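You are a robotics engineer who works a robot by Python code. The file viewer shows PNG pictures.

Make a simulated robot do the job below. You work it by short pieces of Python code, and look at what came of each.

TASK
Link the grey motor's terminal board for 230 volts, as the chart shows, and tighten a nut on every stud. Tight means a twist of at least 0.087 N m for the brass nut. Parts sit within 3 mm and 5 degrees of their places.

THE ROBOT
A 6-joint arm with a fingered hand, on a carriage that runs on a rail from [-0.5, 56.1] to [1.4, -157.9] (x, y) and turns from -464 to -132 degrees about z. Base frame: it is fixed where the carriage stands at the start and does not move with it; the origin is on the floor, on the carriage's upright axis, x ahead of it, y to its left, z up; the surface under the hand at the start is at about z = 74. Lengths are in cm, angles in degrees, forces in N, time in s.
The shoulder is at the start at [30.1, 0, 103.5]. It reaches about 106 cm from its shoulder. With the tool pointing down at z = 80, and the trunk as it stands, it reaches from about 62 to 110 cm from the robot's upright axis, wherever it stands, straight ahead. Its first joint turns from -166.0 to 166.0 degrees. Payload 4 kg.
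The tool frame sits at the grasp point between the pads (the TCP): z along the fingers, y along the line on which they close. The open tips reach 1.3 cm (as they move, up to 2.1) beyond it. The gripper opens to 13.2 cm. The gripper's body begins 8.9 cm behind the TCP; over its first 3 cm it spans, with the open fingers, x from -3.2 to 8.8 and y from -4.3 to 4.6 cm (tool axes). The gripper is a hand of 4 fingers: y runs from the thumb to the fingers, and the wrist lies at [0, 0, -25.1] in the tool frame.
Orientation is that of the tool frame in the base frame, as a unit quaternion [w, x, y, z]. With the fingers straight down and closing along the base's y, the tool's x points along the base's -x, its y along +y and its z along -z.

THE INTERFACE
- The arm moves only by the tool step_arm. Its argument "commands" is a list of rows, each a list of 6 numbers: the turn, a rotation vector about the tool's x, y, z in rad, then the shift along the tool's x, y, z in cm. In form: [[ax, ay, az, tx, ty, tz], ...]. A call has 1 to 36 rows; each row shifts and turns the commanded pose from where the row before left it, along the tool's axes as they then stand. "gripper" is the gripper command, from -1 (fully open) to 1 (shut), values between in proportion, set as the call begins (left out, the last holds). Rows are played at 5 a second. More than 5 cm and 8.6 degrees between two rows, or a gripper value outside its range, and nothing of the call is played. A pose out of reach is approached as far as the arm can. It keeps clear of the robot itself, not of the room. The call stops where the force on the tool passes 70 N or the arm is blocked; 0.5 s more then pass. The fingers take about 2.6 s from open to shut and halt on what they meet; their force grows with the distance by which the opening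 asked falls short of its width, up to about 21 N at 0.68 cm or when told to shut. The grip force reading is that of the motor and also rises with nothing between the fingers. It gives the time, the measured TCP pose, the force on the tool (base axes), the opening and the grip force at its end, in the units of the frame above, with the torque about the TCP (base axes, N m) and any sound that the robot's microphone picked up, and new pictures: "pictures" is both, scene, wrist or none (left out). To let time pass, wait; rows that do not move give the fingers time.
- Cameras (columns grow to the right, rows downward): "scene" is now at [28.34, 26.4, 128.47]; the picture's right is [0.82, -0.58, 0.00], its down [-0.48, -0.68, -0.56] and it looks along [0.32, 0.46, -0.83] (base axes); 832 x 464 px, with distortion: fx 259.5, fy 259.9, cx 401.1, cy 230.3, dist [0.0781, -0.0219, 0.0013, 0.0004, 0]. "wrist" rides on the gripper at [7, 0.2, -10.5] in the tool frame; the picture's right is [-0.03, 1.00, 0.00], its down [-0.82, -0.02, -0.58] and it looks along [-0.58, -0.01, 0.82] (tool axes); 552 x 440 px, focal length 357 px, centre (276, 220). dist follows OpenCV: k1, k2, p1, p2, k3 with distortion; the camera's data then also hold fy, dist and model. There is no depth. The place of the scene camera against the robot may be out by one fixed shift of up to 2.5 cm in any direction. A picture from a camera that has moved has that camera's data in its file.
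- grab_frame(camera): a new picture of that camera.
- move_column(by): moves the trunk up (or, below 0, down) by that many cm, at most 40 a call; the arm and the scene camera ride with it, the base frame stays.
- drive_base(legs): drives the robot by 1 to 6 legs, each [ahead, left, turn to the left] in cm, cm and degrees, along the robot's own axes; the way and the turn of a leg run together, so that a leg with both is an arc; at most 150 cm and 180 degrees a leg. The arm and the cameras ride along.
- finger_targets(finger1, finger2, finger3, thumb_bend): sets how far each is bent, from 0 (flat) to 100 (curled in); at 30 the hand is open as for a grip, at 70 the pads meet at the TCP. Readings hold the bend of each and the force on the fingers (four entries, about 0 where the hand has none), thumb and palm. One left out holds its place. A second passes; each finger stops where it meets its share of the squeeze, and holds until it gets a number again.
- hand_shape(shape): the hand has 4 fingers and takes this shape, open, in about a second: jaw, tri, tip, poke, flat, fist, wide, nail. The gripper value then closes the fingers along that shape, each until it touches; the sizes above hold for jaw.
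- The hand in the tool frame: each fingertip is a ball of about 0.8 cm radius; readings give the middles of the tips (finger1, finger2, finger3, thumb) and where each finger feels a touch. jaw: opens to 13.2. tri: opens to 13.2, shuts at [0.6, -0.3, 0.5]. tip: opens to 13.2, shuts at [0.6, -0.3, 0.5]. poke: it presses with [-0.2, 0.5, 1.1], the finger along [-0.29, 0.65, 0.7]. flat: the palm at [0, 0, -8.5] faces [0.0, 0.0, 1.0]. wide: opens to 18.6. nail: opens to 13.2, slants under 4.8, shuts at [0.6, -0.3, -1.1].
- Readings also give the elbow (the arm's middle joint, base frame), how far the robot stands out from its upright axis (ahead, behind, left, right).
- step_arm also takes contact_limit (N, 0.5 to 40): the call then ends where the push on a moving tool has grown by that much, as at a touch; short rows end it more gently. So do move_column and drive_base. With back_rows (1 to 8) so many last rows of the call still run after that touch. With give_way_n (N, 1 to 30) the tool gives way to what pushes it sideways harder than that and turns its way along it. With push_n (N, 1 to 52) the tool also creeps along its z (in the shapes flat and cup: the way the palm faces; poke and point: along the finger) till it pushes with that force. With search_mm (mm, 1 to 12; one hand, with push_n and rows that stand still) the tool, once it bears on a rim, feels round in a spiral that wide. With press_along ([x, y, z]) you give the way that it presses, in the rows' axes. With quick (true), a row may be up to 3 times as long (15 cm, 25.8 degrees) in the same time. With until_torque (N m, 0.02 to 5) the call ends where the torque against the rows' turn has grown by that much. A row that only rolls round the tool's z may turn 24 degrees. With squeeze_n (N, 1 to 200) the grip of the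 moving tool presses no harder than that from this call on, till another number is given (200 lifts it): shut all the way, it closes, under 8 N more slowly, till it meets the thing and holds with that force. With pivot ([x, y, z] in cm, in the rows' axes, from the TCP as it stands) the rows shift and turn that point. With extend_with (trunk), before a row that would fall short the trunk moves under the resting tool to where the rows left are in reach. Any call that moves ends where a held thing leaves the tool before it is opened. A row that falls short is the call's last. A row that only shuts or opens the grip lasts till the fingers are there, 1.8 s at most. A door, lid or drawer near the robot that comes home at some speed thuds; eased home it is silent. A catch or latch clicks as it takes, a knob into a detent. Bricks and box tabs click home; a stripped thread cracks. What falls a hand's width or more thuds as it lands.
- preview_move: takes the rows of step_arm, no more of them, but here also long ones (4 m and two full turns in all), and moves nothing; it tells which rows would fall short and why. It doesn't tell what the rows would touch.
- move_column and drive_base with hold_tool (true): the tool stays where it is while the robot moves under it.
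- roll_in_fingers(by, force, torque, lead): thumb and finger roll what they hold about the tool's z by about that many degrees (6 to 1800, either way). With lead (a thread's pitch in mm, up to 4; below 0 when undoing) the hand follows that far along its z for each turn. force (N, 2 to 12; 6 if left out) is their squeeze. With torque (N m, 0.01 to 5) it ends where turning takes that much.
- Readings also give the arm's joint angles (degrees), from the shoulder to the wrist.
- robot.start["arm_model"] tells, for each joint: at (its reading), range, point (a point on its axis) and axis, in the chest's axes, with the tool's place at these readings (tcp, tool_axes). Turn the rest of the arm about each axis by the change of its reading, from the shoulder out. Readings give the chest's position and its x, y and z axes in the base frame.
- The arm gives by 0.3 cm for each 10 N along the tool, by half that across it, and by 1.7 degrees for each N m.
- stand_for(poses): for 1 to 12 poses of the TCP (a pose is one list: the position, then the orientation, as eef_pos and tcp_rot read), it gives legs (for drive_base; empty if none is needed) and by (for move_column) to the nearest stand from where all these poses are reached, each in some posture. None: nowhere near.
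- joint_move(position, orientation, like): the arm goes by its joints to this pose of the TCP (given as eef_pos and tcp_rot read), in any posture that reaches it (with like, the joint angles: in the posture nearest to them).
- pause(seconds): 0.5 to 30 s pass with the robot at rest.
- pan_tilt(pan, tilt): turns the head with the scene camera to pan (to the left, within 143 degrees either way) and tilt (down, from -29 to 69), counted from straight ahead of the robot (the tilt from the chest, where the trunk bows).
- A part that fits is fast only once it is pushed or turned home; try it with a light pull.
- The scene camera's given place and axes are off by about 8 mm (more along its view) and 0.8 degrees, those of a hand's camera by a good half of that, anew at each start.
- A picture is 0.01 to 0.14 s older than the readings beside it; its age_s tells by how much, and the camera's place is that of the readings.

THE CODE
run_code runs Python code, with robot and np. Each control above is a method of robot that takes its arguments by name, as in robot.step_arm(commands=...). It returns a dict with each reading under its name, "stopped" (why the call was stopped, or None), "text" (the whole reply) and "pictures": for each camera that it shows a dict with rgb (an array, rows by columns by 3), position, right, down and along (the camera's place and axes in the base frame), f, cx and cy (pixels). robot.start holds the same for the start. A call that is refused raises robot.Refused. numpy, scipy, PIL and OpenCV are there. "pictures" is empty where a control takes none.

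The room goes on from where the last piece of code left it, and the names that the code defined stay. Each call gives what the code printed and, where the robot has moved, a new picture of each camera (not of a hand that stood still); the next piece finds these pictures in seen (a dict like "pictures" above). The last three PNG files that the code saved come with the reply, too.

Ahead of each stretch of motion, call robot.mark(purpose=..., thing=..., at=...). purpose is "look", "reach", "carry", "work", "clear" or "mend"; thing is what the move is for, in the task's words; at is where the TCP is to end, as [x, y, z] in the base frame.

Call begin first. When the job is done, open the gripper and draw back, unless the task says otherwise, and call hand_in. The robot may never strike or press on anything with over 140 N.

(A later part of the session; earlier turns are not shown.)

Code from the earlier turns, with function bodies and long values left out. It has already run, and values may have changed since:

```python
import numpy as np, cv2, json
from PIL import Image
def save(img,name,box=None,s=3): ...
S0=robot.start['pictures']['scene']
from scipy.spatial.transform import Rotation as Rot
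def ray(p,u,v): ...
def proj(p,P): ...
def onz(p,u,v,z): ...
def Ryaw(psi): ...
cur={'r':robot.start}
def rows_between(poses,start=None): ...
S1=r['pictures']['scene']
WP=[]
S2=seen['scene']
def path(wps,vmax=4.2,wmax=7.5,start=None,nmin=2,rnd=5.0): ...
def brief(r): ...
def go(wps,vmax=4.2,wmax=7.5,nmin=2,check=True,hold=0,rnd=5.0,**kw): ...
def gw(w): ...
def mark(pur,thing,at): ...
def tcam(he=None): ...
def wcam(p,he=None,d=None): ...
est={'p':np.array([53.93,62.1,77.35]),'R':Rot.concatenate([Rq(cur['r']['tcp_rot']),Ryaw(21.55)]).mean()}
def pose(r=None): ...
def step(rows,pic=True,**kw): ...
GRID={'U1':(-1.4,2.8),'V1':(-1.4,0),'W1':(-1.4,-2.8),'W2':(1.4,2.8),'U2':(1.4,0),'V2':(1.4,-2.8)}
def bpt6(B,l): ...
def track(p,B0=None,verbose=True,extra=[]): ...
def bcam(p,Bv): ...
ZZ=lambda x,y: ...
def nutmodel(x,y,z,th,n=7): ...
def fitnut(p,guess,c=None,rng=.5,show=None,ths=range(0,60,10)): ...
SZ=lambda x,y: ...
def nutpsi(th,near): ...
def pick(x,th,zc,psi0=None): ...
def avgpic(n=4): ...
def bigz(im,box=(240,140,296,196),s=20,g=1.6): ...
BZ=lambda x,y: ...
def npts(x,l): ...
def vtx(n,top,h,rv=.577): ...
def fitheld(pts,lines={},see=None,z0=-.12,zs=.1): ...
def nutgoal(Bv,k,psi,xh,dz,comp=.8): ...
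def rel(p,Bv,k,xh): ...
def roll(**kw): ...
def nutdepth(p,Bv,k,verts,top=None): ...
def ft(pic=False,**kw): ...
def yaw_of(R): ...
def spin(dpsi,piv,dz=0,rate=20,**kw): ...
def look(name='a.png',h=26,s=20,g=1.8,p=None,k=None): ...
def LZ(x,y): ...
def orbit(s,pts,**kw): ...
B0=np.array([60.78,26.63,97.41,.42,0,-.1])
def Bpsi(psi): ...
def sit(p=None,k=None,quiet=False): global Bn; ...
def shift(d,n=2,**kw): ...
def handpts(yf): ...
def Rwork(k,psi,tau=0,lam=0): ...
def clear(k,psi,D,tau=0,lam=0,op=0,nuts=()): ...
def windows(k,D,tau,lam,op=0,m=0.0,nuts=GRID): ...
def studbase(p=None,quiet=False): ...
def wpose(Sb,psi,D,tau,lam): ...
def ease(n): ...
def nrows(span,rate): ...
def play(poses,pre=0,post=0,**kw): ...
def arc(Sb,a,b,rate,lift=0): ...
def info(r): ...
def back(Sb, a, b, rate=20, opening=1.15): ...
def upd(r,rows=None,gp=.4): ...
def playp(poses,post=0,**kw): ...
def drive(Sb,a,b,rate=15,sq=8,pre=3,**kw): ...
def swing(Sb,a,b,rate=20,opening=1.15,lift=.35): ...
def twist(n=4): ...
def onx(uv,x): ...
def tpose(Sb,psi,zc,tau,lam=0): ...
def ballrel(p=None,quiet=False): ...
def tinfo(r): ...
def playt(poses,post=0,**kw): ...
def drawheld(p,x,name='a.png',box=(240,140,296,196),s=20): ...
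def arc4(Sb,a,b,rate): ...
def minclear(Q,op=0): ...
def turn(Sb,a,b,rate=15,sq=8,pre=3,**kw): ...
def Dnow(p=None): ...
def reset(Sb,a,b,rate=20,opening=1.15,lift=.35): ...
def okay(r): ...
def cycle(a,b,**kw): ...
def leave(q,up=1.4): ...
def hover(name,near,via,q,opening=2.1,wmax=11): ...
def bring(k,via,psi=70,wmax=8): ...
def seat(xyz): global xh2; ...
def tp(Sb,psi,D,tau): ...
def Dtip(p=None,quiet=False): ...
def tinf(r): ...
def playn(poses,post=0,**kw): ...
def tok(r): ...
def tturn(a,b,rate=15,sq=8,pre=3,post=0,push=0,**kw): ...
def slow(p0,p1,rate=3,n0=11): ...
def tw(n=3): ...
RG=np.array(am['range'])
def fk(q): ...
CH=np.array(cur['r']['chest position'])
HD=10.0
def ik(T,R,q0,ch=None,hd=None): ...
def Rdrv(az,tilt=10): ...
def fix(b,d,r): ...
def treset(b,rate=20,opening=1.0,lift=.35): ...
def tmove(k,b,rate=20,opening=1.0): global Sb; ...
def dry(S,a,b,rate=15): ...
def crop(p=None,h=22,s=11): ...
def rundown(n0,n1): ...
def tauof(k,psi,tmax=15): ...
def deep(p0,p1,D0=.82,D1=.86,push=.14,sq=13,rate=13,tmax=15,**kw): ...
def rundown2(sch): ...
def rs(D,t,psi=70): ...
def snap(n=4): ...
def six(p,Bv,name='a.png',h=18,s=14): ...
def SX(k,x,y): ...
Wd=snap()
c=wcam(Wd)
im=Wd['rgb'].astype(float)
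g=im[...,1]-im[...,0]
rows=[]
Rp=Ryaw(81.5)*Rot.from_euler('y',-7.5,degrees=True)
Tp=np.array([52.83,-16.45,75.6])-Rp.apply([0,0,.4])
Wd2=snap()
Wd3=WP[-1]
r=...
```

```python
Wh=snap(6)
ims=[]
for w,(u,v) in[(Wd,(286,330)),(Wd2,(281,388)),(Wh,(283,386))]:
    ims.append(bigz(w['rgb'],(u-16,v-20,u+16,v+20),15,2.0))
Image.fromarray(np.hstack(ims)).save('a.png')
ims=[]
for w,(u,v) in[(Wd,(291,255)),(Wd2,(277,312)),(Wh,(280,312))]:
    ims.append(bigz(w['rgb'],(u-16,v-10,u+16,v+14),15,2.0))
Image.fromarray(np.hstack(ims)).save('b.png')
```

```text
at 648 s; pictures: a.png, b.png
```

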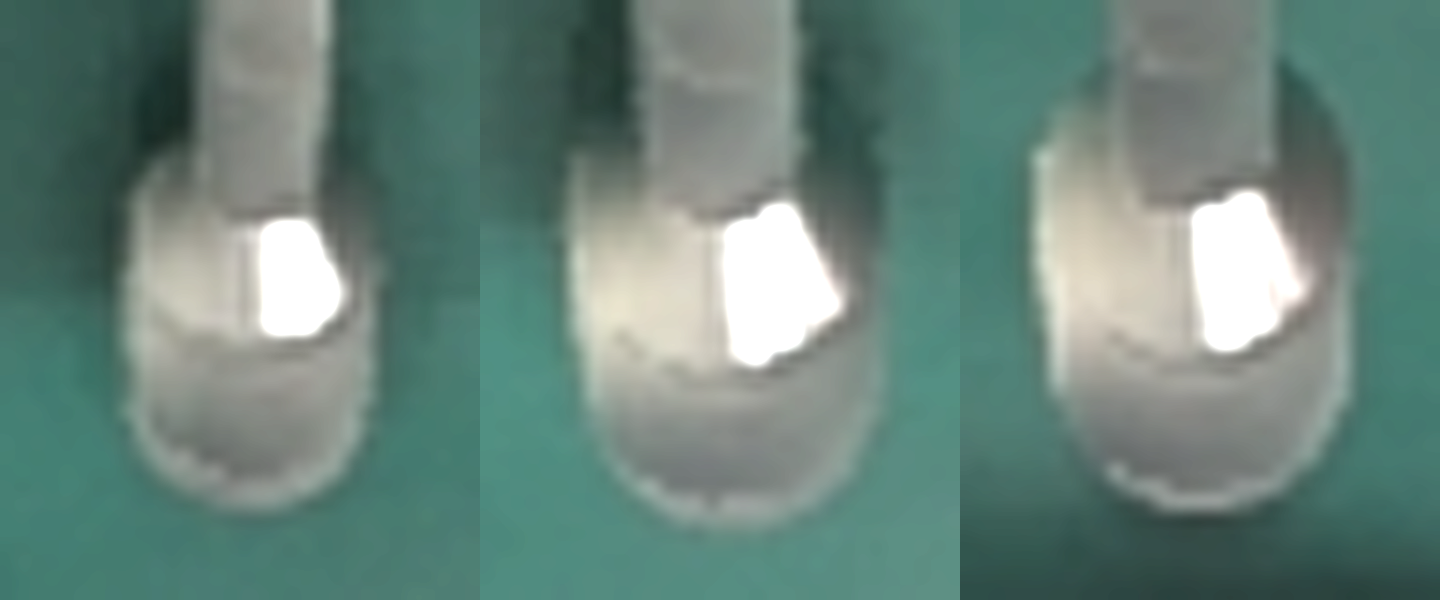

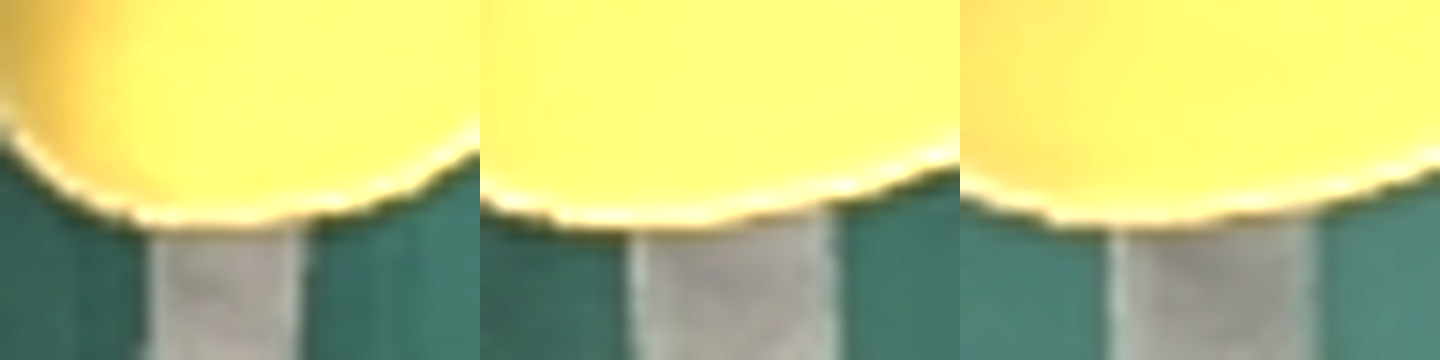

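```python
def tri(obs):
    A=np.zeros((3,3));b=np.zeros(3)
    for c,uv in obs:
        o,d=ray(c,*uv);M=np.eye(3)-np.outer(d,d);A+=M;b+=M@o
    X=np.linalg.solve(A,b);return X,[round(float(np.linalg.norm(proj(c,X)[0]-uv)),2) for c,uv in obs]
c1,c2=wcam(Wd),wcam(Wd2);t2,R2=Wd2['tp']
K={'mouth':((286.3,344.0),(281.4,402.8),(282.7,400.0)),'shoulder':((286.2,332.5),(281.2,392.3),(282.4,389.6)),'junction':((286.7,323.8),(280.8,381.8),(282.2,378.8)),'collar':((290.2,260.),(274.8,317.),(277.2,316.8)),'hole':((303.5,148.7),(275.8,166.5),(282.3,171.3))}
KT={}
for k,(a,b,h) in K.items():
    X,e=tri([(c1,a),(c2,b)]);KT[k]=R2.inv().apply(X-t2);print(k,X,e,'tool',KT[k],'depth',round(float((X-c2['position'])@c2['along']),2))
for z in(75.4,75.6,75.8):print(z,onz(c1,286.3,344,z),onz(c2,281.4,402.8,z))
```

```text
mouth [55.649  1.974 75.647] [1.25, 1.6] tool [-18.469  -0.016   2.831] depth 25.68
shoulder [55.349 -0.146 75.748] [0.7, 0.91] tool [-16.359  -0.031   2.451] depth 24.16
junction [55.204 -1.032 75.434] [0.89, 1.16] tool [-15.429  -0.018   2.645] depth 23.78
collar [ 53.829 -10.635  76.642] [1.23, 1.77] tool [-5.969 -0.071  0.175] depth 16.34
hole [ 52.167 -19.768  78.216] [0.73, 1.31] tool [ 3.023  0.229 -2.601] depth 8.91
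75.4 [55.603  2.525 75.4  ] [55.847  2.506 75.4  ]
75.6 [55.563  2.157 75.6  ] [55.758  1.975 75.6  ]
75.8 [55.522  1.788 75.8  ] [55.669  1.444 75.8  ]
at 648 s; pictures: none, as the robot has not moved
```

```python
print('chart top-left',tri([(S0,(824,216)),(S1,(342,9))]))
print('far table edge',onz(seen['scene'],300,79,74))
M=np.array([-18.35,.08,3.72]);AXD=M-np.array([0,.12,.38]);AXD/=np.linalg.norm(AXD)
def Rd(az):
    """driver upright, hand pointing along azimuth az"""
    R=Rdrv(az,10.3);v=R.apply(AXD);ax=np.cross(v,[0,0,-1]);return Rot.from_rotvec(ax)*R
def dp(S,az,h):
    """socket mouth h over the point S"""
    R=Rd(az);return (np.array(S)+[0,0,h]-R.apply(M),R)
RT=lambda psi,tau:Ryaw(psi)*Rot.from_euler('y',-tau,degrees=True)
UP=27.;p,R=pose();st=(p+[0,0,UP],R);SW2=bpt6(B0,GRID['V2'])[0]
wps=[(np.array([61,-13,118.]),RT(-200,-20)),(np.array([67,2,123.]),RT(-105,-48)),(np.array([64,18,122.]),RT(-40,-72)),dp(SW2,180,3.5)]
ps=path(wps,4.2,7.5,start=st);print(len(ps))
np.set_printoptions(precision=0)
q=np.array(cur['r']['joint angles']);C=Rot.from_euler('z',HD,degrees=True);ch=CH+[0,0,UP]
for T,Rr in ps[::2]+[ps[-1]]:
    q,ok=ik(T,Rr,q,ch);_,_,pts=fk(q);el,wr=[ch+C.apply(a) for a in pts];tip=T+Rr.apply(M)
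    print(q,ok,'tip',tip,'wrist',wr,'elbow',el)
for k in('U1','V2','W2','W1'):
    q=np.array([0,54,0,98,10,106,-85.])
    print(k,[(az,)+(lambda o:(int(o[0][3]),int(o[0][5]),o[1]))(ik(*dp(bpt6(B0,GRID[k])[0],az,-1),q,ch)) for az in(-60,-100,-140,-160,-180,-220,-250,-270)])
np.set_printoptions(precision=3)
```

```text
chart top-left (array([ 67.938,  16.608, 108.528]), [1.86, 1.39])
far table edge [99.408 58.249 74.   ]
41
[ 65.  28.   0. 131.  11.  26. 120.] True tip [ 55.   2. 106.] wrist [ 53. -19. 132.] elbow [ 43.  -5. 166.]
[ 63.  25.   0. 133.  10.  23. 111.] True tip [ 52.   3. 106.] wrist [ 53. -17. 134.] elbow [ 42.  -3. 167.]
[ 60.  21.   0. 135.  10.  21. 100.] True tip [ 50.   2. 107.] wrist [ 54. -15. 136.] elbow [ 42.  -0. 169.]
[ 58.  17.   0. 137.  13.  18.  85.] True tip [ 48.   0. 107.] wrist [ 54. -13. 138.] elbow [ 40.   2. 170.]
[ 57.  14.   0. 138.  19.  16.  67.] True tip [ 46.  -2. 107.] wrist [ 53. -11. 139.] elbow [ 39.   4. 171.]
[ 56.  11.   0. 139.  28.  15.  44.] True tip [ 46.  -6. 108.] wrist [ 53. -10. 141.] elbow [ 38.   6. 171.]
[ 57.   9.   0. 140.  45.  19.  15.] True tip [ 46.  -8. 108.] wrist [ 52. -10. 142.] elbow [ 37.   6. 172.]
[ 60.   9.   0. 139.  54.  28.  -7.] True tip [ 47.  -9. 108.] wrist [ 52. -12. 142.] elbow [ 37.   6. 172.]
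[ 61.  11.   0. 138.  55.  37. -21.] True tip [ 49. -10. 108.] wrist [ 52. -13. 142.] elbow [ 37.   5. 171.]
[ 61.  13.   0. 135.  54.  46. -32.] True tip [ 52. -10. 107.] wrist [ 53. -14. 141.] elbow [ 38.   4. 171.]
[ 59.  16.   0. 132.  51.  54. -41.] True tip [ 56. -10. 107.] wrist [ 55. -15. 141.] elbow [ 40.   3. 170.]
[ 57.  19.   0. 128.  48.  62. -49.] True tip [ 60.  -9. 107.] wrist [ 58. -16. 140.] elbow [ 41.   2. 169.]
[ 54.  22.   0. 124.  45.  68. -56.] True tip [ 64.  -7. 107.] wrist [ 61. -16. 140.] elbow [ 44.   1. 169.]
[ 49.  26.   0. 120.  40.  76. -60.] True tip [ 65.  -3. 106.] wrist [ 66. -15. 138.] elbow [ 47.   0. 167.]
[ 43.  30.   0. 116.  36.  83. -63.] True tip [ 66.   2. 105.] wrist [ 71. -12. 136.] elbow [ 50.   1. 165.]
[ 36.  34.   0. 113.  33.  90. -67.] True tip [ 66.   7. 104.] wrist [ 75.  -8. 134.] elbow [ 54.   2. 163.]
[ 29.  38.   0. 110.  29.  96. -72.] True tip [ 66.  12. 104.] wrist [ 79.  -3. 132.] elbow [ 57.   5. 161.]
[ 21.  42.   0. 106.  25. 101. -76.] True tip [ 65.  17. 103.] wrist [ 83.   4. 129.] elbow [ 60.   8. 159.]
[ 13.  46.   0. 102.  19. 105. -79.] True tip [ 64.  20. 102.] wrist [ 86.  11. 127.] elbow [ 63.  12. 157.]
[  5.  49.   0.  99.  13. 109. -83.] True tip [ 63.  22. 101.] wrist [ 87.  19. 125.] elbow [ 64.  17. 155.]
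[  1.  51.   0.  98.  10. 111. -85.] True tip [ 62.  24. 101.] wrist [ 87.  24. 124.] elbow [ 65.  20. 154.]
[  1.  51.   0.  98.  10. 111. -85.] True tip [ 62.  24. 101.] wrist [ 87.  24. 124.] elbow [ 65.  20. 154.]
U1 [(-60, 128, 82, True), (-100, 107, 97, True), (-140, 96, 106, True), (-160, 96, 107, True), (-180, 99, 104, True), (-220, 114, 91, True), (-250, 130, 81, True), (-270, 143, 77, True)]
V2 [(-60, 134, 79, True), (-100, 111, 93, True), (-140, 97, 106, True), (-160, 94, 108, True), (-180, 96, 107, True), (-220, 108, 96, True), (-250, 124, 85, True), (-270, 135, 78, True)]
W2 [(-60, 126, 83, True), (-100, 104, 98, True), (-140, 91, 110, True), (-160, 90, 110, True), (-180, 93, 108, True), (-220, 109, 94, True), (-250, 126, 83, True), (-270, 139, 78, True)]
W1 [(-60, 136, 78, True), (-100, 115, 91, True), (-140, 102, 102, True), (-160, 100, 104, True), (-180, 101, 103, True), (-220, 113, 93, True), (-250, 128, 82, True), (-270, 139, 77, True)]
at 648 s; pictures: none, as the robot has not moved
```

```python
print('bottom-left',onz(wcam(Wd),220,386,74),onz(wcam(Wh),214,400,74))
print('S2 & S1',tri([(S1,(342,9)),(S2,(486,-2))]))
def plane(c,a,b):
    o,d1=ray(c,*a);_,d2=ray(c,*b);n=np.cross(d1,d2);n/=np.linalg.norm(n);return n,n@o
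PL=[plane(S0,(824,216),(650,378)),plane(S1,(342,9),(366,95)),plane(S2,(486,0),(484,100))]
for z in(74,85,95,105,110):
    A=np.array([n[:2] for n,d in PL]);b=np.array([d-n[2]*z for n,d in PL]);x=np.linalg.lstsq(A,b,rcond=None)[0];print(z,x,(A@x-b).round(1))
# wrist pictures that show the chart
L=[]
for i,w in enumerate(WP):
    if 'tp' in w:
        im=w['rgb'].astype(int);m=(im.min(2)>105)&(im.max(2)-im.min(2)<18);y=yaw_of(w['tp'][1])
        if -75<y<20: L.append((i,round(y),int(m[250:].sum()),w['tp'][0].round(0).tolist()))
print(L)
```

```text
bottom-left [64.962 13.899 74.   ] [65.451 14.674 74.   ]
S2 & S1 (array([ 77.1  ,  16.376, 103.31 ]), [4.57, 4.39])
74 [48.47  10.633] [ 3.1 -1.1 -2. ]
85 [58.616 12.557] [ 2.5 -0.9 -1.6]
95 [67.84  14.306] [ 1.9 -0.7 -1.2]
105 [77.064 16.055] [ 1.3 -0.5 -0.8]
110 [81.676 16.929] [ 1.  -0.4 -0.6]
[(1, 10, 16385, [48.0, 34.0, 120.0]), (8, 1, 1660, [63.0, 27.0, 100.0]), (9, 0, 1117, [63.0, 27.0, 98.0]), (10, 1, 4423, [63.0, 27.0, 97.0]), (11, 1, 891, [63.0, 27.0, 96.0]), (12, 1, 7651, [63.0, 27.0, 99.0]), (13, -49, 0, [74.0, 53.0, 76.0]), (14, -48, 0, [74.0, 52.0, 74.0]), (15, -48, 1, [75.0, 53.0, 76.0]), (16, 0, 2986, [63.0, 24.0, 98.0]), (17, 1, 5702, [63.0, 24.0, 96.0]), (18, 1, 7759, [63.0, 24.0, 100.0]), (19, -54, 31, [47.0, 46.0, 77.0]), (20, -54, 54, [47.0, 44.0, 74.0]), (21, -54, 1927, [47.0, 44.0, 74.0]), (22, -54, 2042, [47.0, 44.0, 74.0]), (23, -25, 587, [41.0, 45.0, 74.0]), (24, -25, 645, [41.0, 45.0, 74.0]), (25, -25, 31, [45.0, 42.0, 74.0]), (26, -25, 60, [45.0, 42.0, 74.0]), (27, -25, 973, [45.0, 42.0, 76.0]), (28, 0, 1122, [63.0, 29.0, 98.0]), (29, 0, 3876, [63.0, 30.0, 96.0]), (30, 0, 558, [63.0, 30.0, 100.0]), (31, 5, 3, [46.0, 70.0, 76.0]), (32, 7, 79, [46.0, 70.0, 74.0]), (33, 7, 1186, [46.0, 70.0, 74.0]), (34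, 7, 1266, [46.0, 70.0, 76.0]), (51, -60, 7493, [61.0, 31.0, 98.0]), (52, -60, 7597, [61.0, 31.0, 98.0]), (53, 10, 2789, [61.0, 25.0, 99.0]), (54, 10, 4738, [62.0, 23.0, 98.0]), (55, 10, 6242, [61.0, 27.0, 99.0]), (58, -60, 8168, [61.0, 30.0, 98.0]), (59, -60, 8504, [61.0, 31.0, 98.0]), (60, -60, 8366, [61.0, 31.0, 98.0]), (61, -60, 8095, [61.0, 31.0, 98.0]), (74, -43, 8175, [64.0, 28.0, 96.0]), (75, -43, 9070, [64.0, 28.0, 96.0]), (76, -43, 8179, [64.0, 28.0, 96.0]), (77, -67, 10613, [63.0, 28.0, 96.0]), (78, -73, 8967, [63.0, 28.0, 96.0]), (83, 5, 4541, [64.0, 30.0, 98.0]), (84, 5, 2505, [64.0, 30.0, 98.0]), (85, -7, 1377, [64.0, 29.0, 98.0]), (86, -23, 4795, [64.0, 29.0, 98.0]), (87, -40, 12856, [64.0, 28.0, 100.0]), (150, 14, 1783, [64.0, 27.0, 98.0]), (151, 13, 16216, [64.0, 27.0, 98.0]), (152, -33, 11367, [64.0, 26.0, 98.0])]
at 648 s; pictures: none, as the robot has not moved
```

```python
p,R=pose();mark('carry','nut driver',p+[0,0,UP])
r=robot.move_column(by=UP);brief(r);cur['r']=r;est['p'],est['R']=pose(r);print(r['chest position'],r['joint angles'],r['trunk travel left (down, up)'])
CH=np.array(r['chest position'])
cur['stud']='W2';S=bpt6(B0,GRID['W2'])[0]
wps=[(np.array([61,-13,118.]),RT(-200,-20)),(np.array([66,3,123.]),RT(-105,-48)),(np.array([63.5,20,122.]),RT(-40,-72)),dp(S,180,3.0)]
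rows=rows_between(path(wps,5.5,9.5));print(len(rows));print(robot.preview_move(commands=rows)['text'])
```

```text
t=651.8 stop=None pos=[ 53.07 -16.52 107.02] rpy=[-0.12  -7.323 81.721] F=[0.3, 0.0, -0.6] T=[-0.09, 0.05, 0.03] w=2.84 ff=21.0 fs=[16.9, 18.0, 16.9, 0.0, 17.2, 0.0]
[11.08, 10.98, 130.22] [46.4, 36.7, 0.0, 111.8, 11.4, 35.4, 142.4] [-62.0, 0.8]
33
would fall short: row 28, 29, 30, 31, 32, 33 (row 28: joint 5 at its end (1 is at the shoulder); short by 0.9 cm and 4.0 degrees; no clear posture reaches the last pose from here; it does with the tool turned by [4.0, -21.0, -21.0] degrees about the base axes; with extend_with the robot looks for a place from which the rows are in reach)
fingertips at the last pose, as now bent (base frame): [[61.9, 31.4, 121.0], [62.6, 31.4, 117.5], [62.6, 27.3, 117.5], [61.9, 27.3, 121.1]]
at 652 s; pictures: scene, wrist
```

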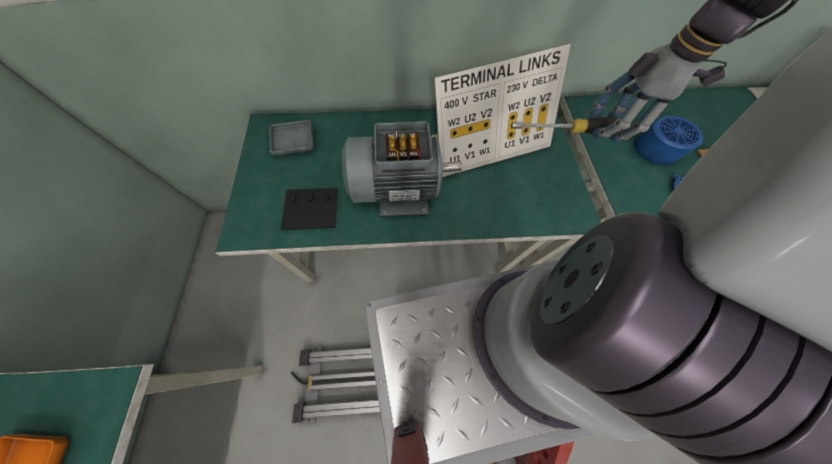

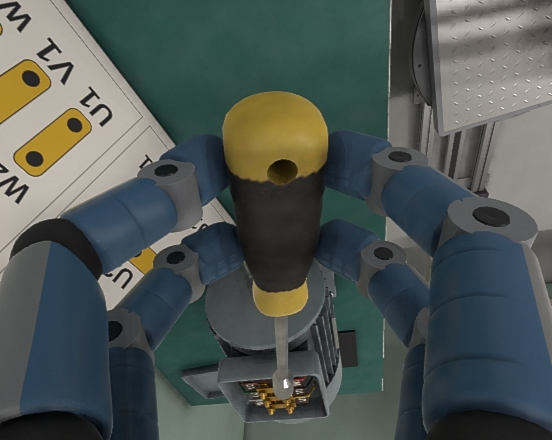

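```python
print(r['chest axes'],r['robot x, y, heading']);q0=np.array(r['joint angles']);print(q0,ik(*pose(r),q0))
np.set_printoptions(precision=0)
def sols(T,R,ch=None):
    """both wrist postures"""
    ch=CH if ch is None else ch;w=T-R.apply([0,0,25.14])-ch;j1=HD-np.degrees(np.arctan2(w[1],w[0]));best=None
    for j5 in(-120,-60,0,60,120):
        for j7 in(-90,90):
            q,ok=ik(T,R,np.array([j1,50,0,110,j5,70,j7]),ch)
            if np.linalg.norm(ch+Rot.from_euler('z',HD,degrees=True).apply(fk(q)[0])-T)<.05 and 0<q[3]<180: best=q;break
        if best is not None:break
    wr=lambda a:(a+180)%360-180
    q=wr(best)
    if q[5]<0:q=wr(q*[1,1,1,1,1,-1,1]+[0,0,0,0,180,0,180])
    f=wr(q*[1,1,1,1,1,-1,1]+[0,0,0,0,180,0,180]);okk=lambda q:bool(np.all((q>=RG[:,0]-1e-3)&(q<=RG[:,1]+1e-3)))
    return q,okk(q),f,okk(f)
S=bpt6(B0,[0,0])[0]
for az in range(170,-181,-20):print(az,*sols(*dp(S,az,-1)))
np.set_printoptions(precision=3)
```

```text
[[0.9848, 0.1736, 0.0], [-0.1736, 0.9848, 0.0], [0.0, 0.0, 1.0]] [0.03, 9.2, 10.0]
[ 46.4  36.7   0.  111.8  11.4  35.4 142.4] (array([ 46.474,  36.562,   0.   , 111.858,  11.257,  35.468, 142.41 ]), True)
170 [  1.  75.   0.  50.  25. 132. -69.] False [   1.   75.    0.   50. -155. -132.  111.] False
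150 [  8.  69.   0.  64.  37. 120. -63.] False [   8.   69.    0.   64. -143. -120.  117.] False
130 [ 13.  62.   0.  80.  48. 106. -62.] True [  13.   62.    0.   80. -132. -106.  118.] True
110 [ 18.  56.   0.  96.  61.  93. -65.] True [  18.   56.    0.   96. -119.  -93.  115.] True
90 [ 21.  50.   0. 112.  77.  83. -73.] True [  21.   50.    0.  112. -103.  -83.  107.] True
70 [ 21.  46.   0. 127.  98.  79. -84.] True [ 21.  46.   0. 127. -82. -79.  96.] True
50 [ 16.  45.   0. 140. 125.  82. -94.] True [ 16.  45.   0. 140. -55. -82.  86.] True
30 [  3.  45.   0. 148. 157.  92. -95.] False [  3.  45.   0. 148. -23. -92.  85.] False
10 [ -15.   46.    0.  149. -166.   94.  -86.] False [-15.  46.   0. 149.  14. -94.  94.] False
-10 [ -29.   45.    0.  142. -132.   84.  -85.] True [-29.  45.   0. 142.  48. -84.  95.] True
-30 [ -35.   46.    0.  130. -104.   79.  -94.] True [-35.  46.   0. 130.  76. -79.  86.] True
-50 [ -36.   49.    0.  115.  -81.   82. -106.] True [-36.  49.   0. 115.  99. -82.  74.] True
-70 [ -34.   54.    0.   99.  -64.   91. -114.] True [-34.  54.   0.  99. 116. -91.  66.] True
-90 [ -29.   61.    0.   83.  -51.  103. -118.] True [ -29.   61.    0.   83.  129. -103.   62.] True
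-110 [ -24.   67.    0.   67.  -40.  116. -118.] False [ -24.   67.    0.   67.  140. -116.   62.] False
-130 [ -18.   73.    0.   53.  -29.  129. -113.] False [ -18.   73.    0.   53.  151. -129.   67.] False
-150 [ -11.   78.    0.   42.  -13.  139. -101.] False [ -11.   78.    0.   42.  167. -139.   79.] False
-170 [ -5.  79.   0.  41.   8. 140. -83.] False [  -5.   79.    0.   41. -172. -140.   97.] False
at 652 s; pictures: none, as the robot has not moved
```

```python
np.set_printoptions(precision=0)
ch2=CH+[0,-14,0]
for k in('W1','W2'):
    S=bpt6(B0,GRID[k])[0];print(k,[(az,int(o[2][3]),int(o[2][5]),o[3]) for az in(150,130,110,70,50,30,10,-30,-60,-80,-100) for o in[sols(*dp(S,az,-1),ch=ch2)]])
S=bpt6(B0,GRID['W2'])[0];qf=sols(*dp(S,110,5),ch=ch2)[2];print(qf)
for u in np.linspace(0,1,11):
    q=q0+(qf-q0)*u;p,R,pts=fk(q);p=ch2+C.apply(p);R=C*R;print(q,'tcp',p,'tip',p+R.apply(M),'wrist',ch2+C.apply(pts[1]),'elbow',ch2+C.apply(pts[0]))
np.set_printoptions(precision=3)
sc=seen['scene'];print(tri([(sc,(435.5,77)),(S1,(342,9))]))
```

```text
W1 [(150, 63, -115, False), (130, 82, -100, True), (110, 99, -87, True), (70, 130, -78, True), (50, 140, -84, True), (30, 145, -89, True), (10, 141, -84, True), (-30, 116, -79, True), (-60, 92, -92, True), (-80, 74, -106, True), (-100, 55, -121, False)]
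W2 [(150, 49, -118, False), (130, 72, -100, True), (110, 92, -86, True), (70, 124, -75, True), (50, 134, -79, True), (30, 137, -81, True), (10, 132, -77, True), (-30, 105, -79, True), (-60, 77, -97, True), (-80, 55, -113, True), (-100, 11, -138, False)]
[   2.   51.    0.   94. -105.  -88.  124.]
[ 46.  37.   0. 112.  11.  35. 142.] tcp [ 53. -30. 107.] tip [ 56. -12. 106.] wrist [ 53. -34. 132.] elbow [ 34. -20. 162.]
[ 42.  38.   0. 110.  -0.  23. 141.] tcp [ 59. -33. 106.] tip [ 57. -15. 101.] wrist [ 56. -31. 131.] elbow [ 36. -19. 161.]
[ 37.  39.   0. 108. -12.  11. 139.] tcp [ 66. -33. 107.] tip [ 61. -18.  98.] wrist [ 59. -28. 131.] elbow [ 38. -17. 160.]
[ 33.  41.   0. 107. -24.  -2. 137.] tcp [ 74. -29. 109.] tip [ 66. -18.  97.] wrist [ 61. -24. 130.] elbow [ 39. -15. 160.]
[ 28.  42.   0. 105. -35. -14. 135.] tcp [ 81. -23. 112.] tip [ 72. -16.  97.] wrist [ 64. -21. 130.] elbow [ 41. -13. 159.]
[ 24.  44.   0. 103. -47. -26. 133.] tcp [ 86. -13. 114.] tip [ 78. -10.  98.] wrist [ 66. -17. 129.] elbow [ 42. -11. 158.]
[ 20.  45.   0. 101. -59. -39. 131.] tcp [ 87.  -2. 117.] tip [81. -2. 99.] wrist [ 67. -12. 128.] elbow [ 43.  -8. 157.]
[ 15.  46.   0. 100. -70. -51. 130.] tcp [ 85.   9. 118.] tip [ 81.   8. 100.] wrist [ 69.  -8. 128.] elbow [ 44.  -6. 157.]
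[ 11.  48.   0.  98. -82. -63. 128.] tcp [ 79.  19. 119.] tip [ 78.  17. 101.] wrist [ 70.  -4. 127.] elbow [ 45.  -3. 156.]
[  6.  49.   0.  96. -94. -76. 126.] tcp [ 71.  25. 120.] tip [ 71.  25. 102.] wrist [ 70.   1. 126.] elbow [ 46.  -1. 155.]
[   2.   51.    0.   94. -105.  -88.  124.] tcp [ 62.  29. 121.] tip [ 62.  29. 102.] wrist [ 71.   6. 126.] elbow [ 46.   2. 154.]
(array([ 75.417,  16.442, 104.688]), [0.04, 0.03])
at 652 s; pictures: none, as the robot has not moved
```

```python
p,R=pose();mark('carry','nut driver',p+[0,-14,0])
r=robot.drive_base(legs=[[-2.31,-13.81,0]]);brief(r);cur['r']=r;est['p'],est['R']=pose(r)
CH=np.array(r['chest position']);ax=np.array(r['chest axes']);HD=np.degrees(np.arctan2(ax[0][1],ax[0][0]));C=Rot.from_euler('z',HD,degrees=True);q0=np.array(r['joint angles'])
print(CH,HD,r['robot x, y, heading'],q0,ik(*pose(r),q0))
```

```text
t=653.3 stop=None pos=[ 53.17 -30.59 106.95] rpy=[-0.12  -7.323 81.721] F=[0.4, -0.4, -1.0] T=[-0.1, 0.06, -0.01] w=2.84 ff=21.5 fs=[16.9, 18.4, 16.7, 0.1, 18.6, 0.1]
[ 11.19  -3.1  130.21] 9.99735865418825 [-0.21, -5.04, 9.9] [ 46.5  36.6   0.  111.9  11.4  35.4 142.3] (array([ 46.469,  36.616,   0.   , 111.888,  11.28 ,  35.387, 142.384]), True)
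at 653 s; pictures: scene, wrist
```

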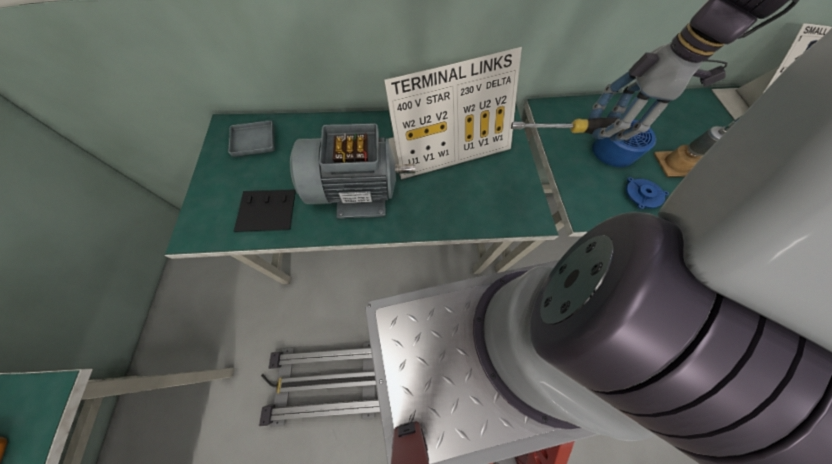

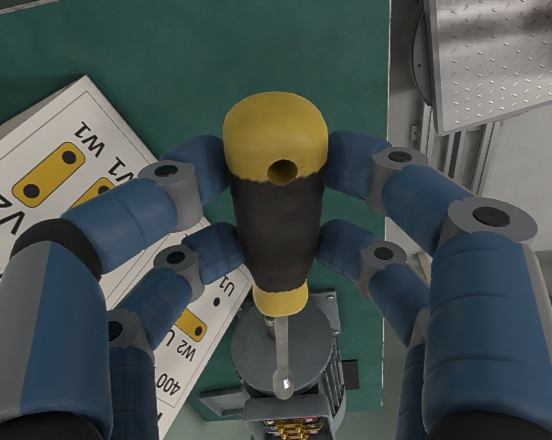

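```python
def FK(q):
    p,R,pts=fk(q);return CH+C.apply(p),C*R
S=bpt6(B0,GRID['W2'])[0];goal=dp(S,75,3.5);qf=sols(*goal)[2];print(qf)
qc=np.array([22,14,0,156,5,-8,112.])
def bez(q0,qc,qf,n,start,goal):
    w=np.minimum(1,np.minimum(np.arange(n)+1,n-np.arange(n))/3.);U=np.cumsum(w)/w.sum();out=[];Q=[]
    e0=(start[0]-FK(q0)[0],(FK(q0)[1].inv()*start[1]).as_rotvec());e1=(goal[0]-FK(qf)[0],(FK(qf)[1].inv()*goal[1]).as_rotvec())
    for u in U:
        q=(1-u)**2*q0+2*u*(1-u)*qc+u*u*qf;p,R=FK(q);out.append((p+(1-u)*e0[0]+u*e1[0],R*Rot.from_rotvec((1-u)*e0[1]+u*e1[1])));Q.append(q)
    return out,np.array(Q)
q0=ik(*pose(),q0)[0];ps,Q=bez(q0,qc,qf,28,pose(),goal)
np.set_printoptions(precision=0)
for (p,R),q in list(zip(ps,Q))[::2]:print(q,p,'tip',p+R.apply(M))
np.set_printoptions(precision=3)
rows=rows_between(ps);A=np.array(rows);print(np.degrees(np.linalg.norm(A[:,:3],axis=1)).max(),np.linalg.norm(A[:,3:],axis=1).max())
print(robot.preview_move(commands=rows)['text'])
```

```text
[ -0.626  41.579   0.    122.791 -67.807 -73.303 104.557]
[ 46.  36.   0. 113.  11.  34. 142.] [ 53. -30. 107.] tip [ 55. -11. 105.]
[ 43.  33.   0. 118.  10.  29. 138.] [ 53. -27. 107.] tip [ 53.  -9. 105.]
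[ 39.  31.   0. 124.   8.  22. 134.] [ 53. -25. 107.] tip [ 50.  -7. 103.]
[ 35.  29.   0. 128.   5.  14. 130.] [ 53. -22. 108.] tip [ 47.  -5. 102.]
[ 32.  27.   0. 132.   1.   7. 126.] [ 54. -20. 108.] tip [ 46.  -5. 101.]
[ 28.  27.   0. 134.  -3.  -1. 122.] [ 56. -18. 108.] tip [46. -5. 99.]
[ 24.  26.   0. 136.  -9.  -9. 119.] [ 59. -15. 109.] tip [47. -5. 98.]
[ 21.  27.   0. 137. -15. -18. 116.] [ 61. -11. 110.] tip [49. -4. 98.]
[ 17.  28.   0. 137. -22. -26. 114.] [ 64.  -6. 112.] tip [53. -2. 97.]
[ 13.  29.   0. 136. -29. -35. 111.] [ 67.   1. 113.] tip [57.  1. 97.]
[ 10.  32.   0. 134. -38. -44. 109.] [ 68.   8. 115.] tip [61.  6. 98.]
[  6.  34.   0. 131. -47. -54. 107.] [ 68.  15. 117.] tip [63. 13. 99.]
[  3.  38.   0. 127. -57. -63. 106.] [ 66.  23. 118.] tip [ 64.  21. 100.]
[ -0.  41.   0. 124. -66. -72. 105.] [ 63.  28. 119.] tip [ 63.  28. 101.]
9.124130948281541 3.944488191723616
every row is in reach
fingertips at the last pose, as now bent (base frame): [[64.3, 29.1, 121.5], [64.2, 28.5, 118.0], [60.2, 29.6, 118.0], [60.4, 30.2, 121.6]]
at 653 s; pictures: scene, wrist
```

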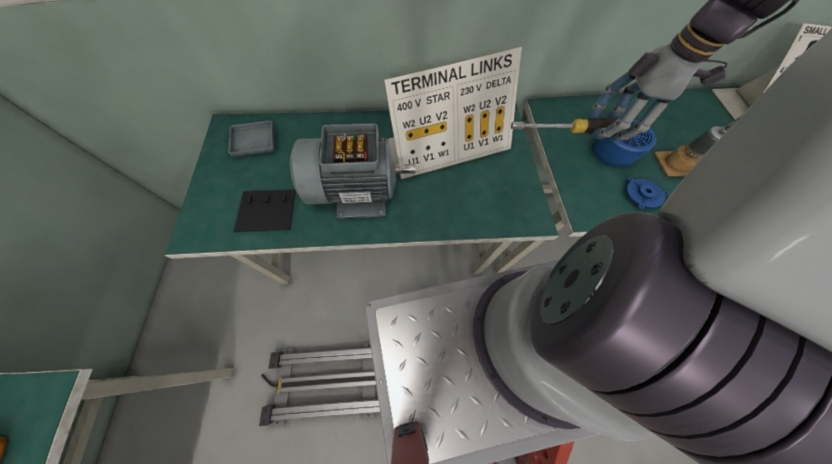

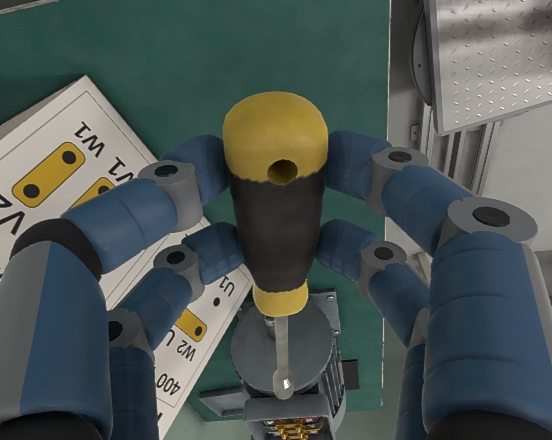

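```python
qc=np.array([22,-4,0,160,5,-12,112.])
ps,Q=bez(q0,qc,qf,31,pose(),goal)
np.set_printoptions(precision=0)
for (p,R),q in list(zip(ps,Q))[::2]:print(q,p,'tip',p+R.apply(M))
np.set_printoptions(precision=3)
rows=rows_between(ps);A=np.array(rows);print(np.degrees(np.linalg.norm(A[:,:3],axis=1)).max(),np.linalg.norm(A[:,3:],axis=1).max())
print(robot.preview_move(commands=rows_between(ps+[dp(S,a,-1) for a in(55,30,5,-25,-55)]))['text'])
```

```text
[ 46.  36.   0. 113.  11.  34. 142.] [ 53. -30. 107.] tip [ 55. -12. 106.]
[ 43.  31.   0. 118.  10.  29. 138.] [ 53. -28. 109.] tip [ 54. -10. 106.]
[ 40.  27.   0. 124.   8.  22. 134.] [ 54. -26. 110.] tip [ 51.  -8. 106.]
[ 36.  23.   0. 128.   6.  15. 131.] [ 54. -24. 112.] tip [ 50.  -7. 106.]
[ 33.  21.   0. 132.   3.   8. 127.] [ 55. -22. 113.] tip [ 49.  -6. 105.]
[ 30.  19.   0. 135.  -1.   1. 124.] [ 57. -20. 114.] tip [ 48.  -6. 104.]
[ 27.  18.   0. 137.  -5.  -6. 121.] [ 59. -17. 116.] tip [ 49.  -6. 104.]
[ 23.  17.   0. 138. -10. -14. 118.] [ 61. -14. 117.] tip [ 51.  -5. 103.]
[ 20.  18.   0. 139. -16. -21. 116.] [ 63. -10. 118.] tip [ 53.  -4. 103.]
[ 17.  19.   0. 139. -22. -29. 114.] [ 66.  -5. 119.] tip [ 56.  -2. 103.]
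[ 14.  22.   0. 138. -29. -37. 111.] [ 67.   1. 120.] tip [ 60.   1. 103.]
[ 10.  25.   0. 136. -37. -45. 109.] [ 68.   7. 121.] tip [ 63.   6. 103.]
[  7.  28.   0. 133. -45. -53. 108.] [ 68.  14. 121.] tip [ 65.  12. 103.]
[  4.  33.   0. 130. -53. -61. 106.] [ 67.  20. 121.] tip [ 65.  19. 102.]
[  1.  39.   0. 125. -63. -69. 105.] [ 64.  26. 120.] tip [ 64.  26. 102.]
[ -1.  42.   0. 123. -68. -73. 105.] [ 62.  29. 120.] tip [ 62.  29. 101.]
7.800584831061154 3.423946683868319
every row is in reach
fingertips at the last pose, as now bent (base frame): [[60.7, 27.9, 117.0], [60.3, 28.4, 113.5], [63.7, 30.8, 113.5], [64.1, 30.2, 117.1]]
at 653 s; pictures: scene, wrist
```

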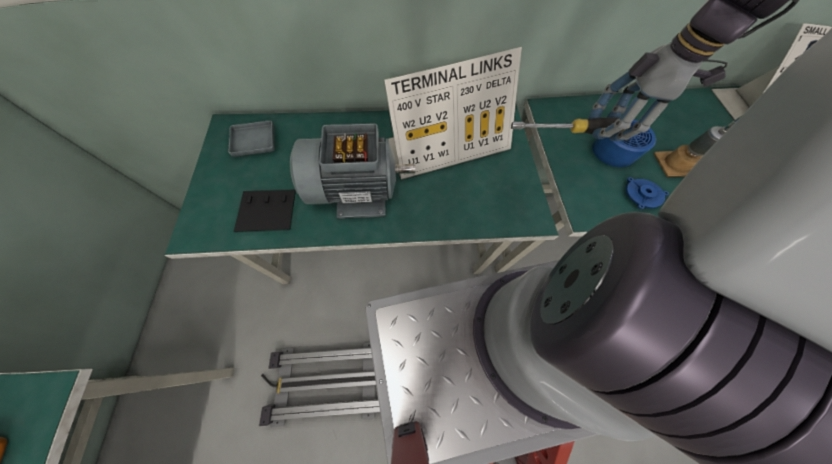

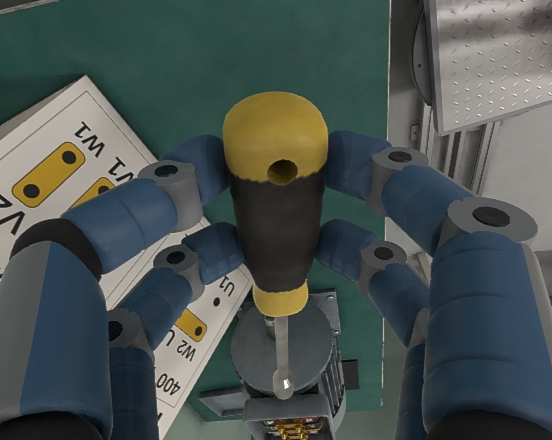

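```python
mark('carry','nut driver to the nut on W2',goal[0]);cur['freeze']=False
r=step(rows+[[0]*6]*3);print(r['joint angles'],r.get('mean force'),r['fingertips'])
```

```text
t=660.6 stop=None pos=[ 61.99  28.93 119.73] rpy=[   0.799   79.891 -104.485] F=[0.2, -0.1, -0.1] T=[0.0, -0.01, 0.0] w=2.83 ff=21.0 fs=[16.4, 19.5, 18.2, 0.1, 18.0, 0.1]
[-0.5, 41.6, 0.0, 122.8, -67.5, -73.5, 104.4] [0.17, 0.13, -0.98] [[1.78, 2.12, 0.41], [-1.87, 2.22, 0.45], [-1.83, -1.89, 0.53], [1.91, -1.87, 0.37]]
at 661 s; pictures: scene, wrist
```

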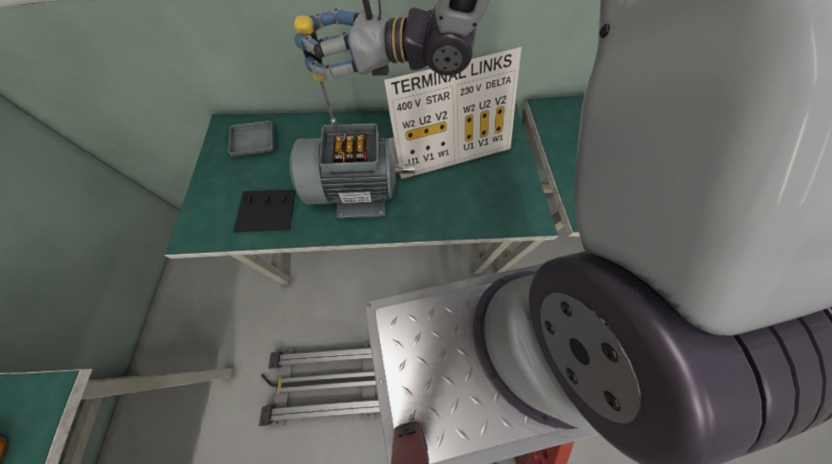

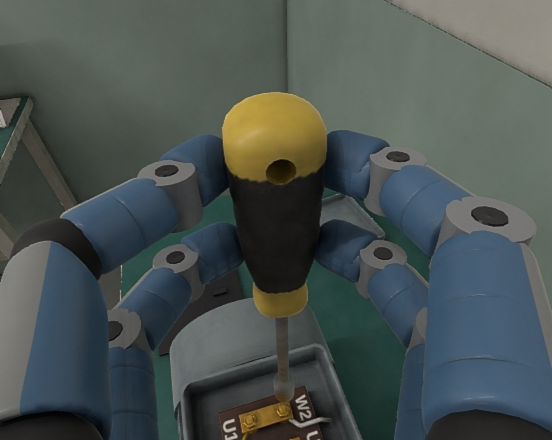

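```python
Wv=snap(6);c=wcam(Wv)
def dz(p,box=(225,365,325,440),s=13,g=1.7,name='a.png',Bv=None):
    im=bigz(p['rgb'],box,s,g).copy();c=wcam(p);f=lambda uv:(int((uv[0]-box[0]+.5)*s),int((uv[1]-box[1]+.5)*s));cur['zb']=(box[0],box[1],s)
    if Bv is not None:
        for k,g_ in GRID.items():cv2.drawMarker(im,f(proj(c,bpt6(Bv,g_))[0]),(0,255,255),cv2.MARKER_CROSS,9,1)
    u=np.cross(AXD,[0,1,0]);u/=np.linalg.norm(u);v=np.cross(AXD,u)
    for a in np.radians(np.arange(0,360,20)):cv2.circle(im,f(proj(tcam(),M+.72*(np.cos(a)*u+np.sin(a)*v))[0]),1,(255,0,0),-1)
    Image.fromarray(im).save(name)
dz(Wv,Bv=B0);print(track(Wv,B0=B0),pose()[0])
```

```text
board [60.655 26.62  97.319  0.562 -0.006 -0.106] n 3 rms 0.05
[60.655 26.62  97.319  0.562 -0.006 -0.106] [ 61.964  29.038 119.671]
at 661 s; pictures: a.png
```

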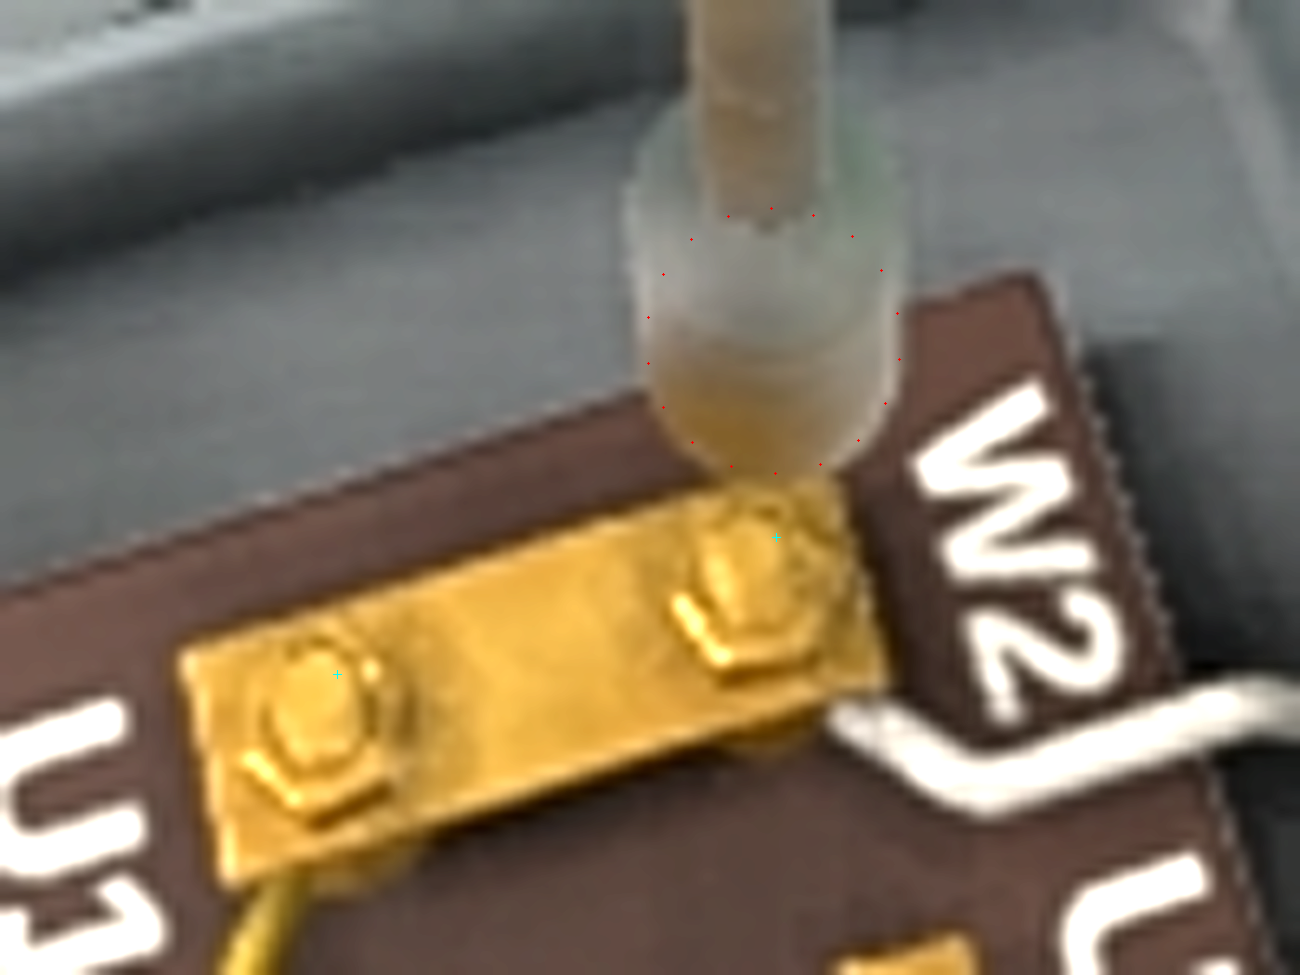

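```python
ct=tcam();M=M-.022*ct['right']+.036*ct['down']
Bd=track(Wv,B0=B0,verbose=False)
def mrel(p=None,k=None,Bp=None):
    """socket mouth relative to the stud top (base axes), from the picture"""
    global Bd
    p=p or WP[-1];t,R=p['tp'];b=track(p,B0=B0 if Bp is None else Bp,verbose=False)
    if b is not None:Bd=b
    d=t+R.apply(M)-bpt6(Bd,GRID[k or cur['stud']])[0];print('  mouth rel stud',d,'board',Bd[:4],'' if b is not None else '(old)');return d
mark('reach','nut on stud W2',dp(bpt6(Bd,GRID['W2'])[0],75,-1)[0])
r=go([dp(bpt6(Bd,GRID['W2'])[0],75,.6)],vmax=1.0,hold=2);snap();mrel();dz(WP[-1],Bv=Bd)
```

```text
t=662.8 stop=None pos=[ 61.9   28.98 116.83] rpy=[   0.799   79.891 -104.485] F=[-0.1, -0.6, -1.4] T=[-0.02, 0.02, -0.01] w=2.82 ff=20.9 fs=[17.0, 19.5, 18.3, 0.0, 18.0, 0.1]
  mouth rel stud [-0.027  0.057  0.733] board [60.71  26.518 97.253  0.582]
at 663 s; pictures: scene, wrist, a.png
```

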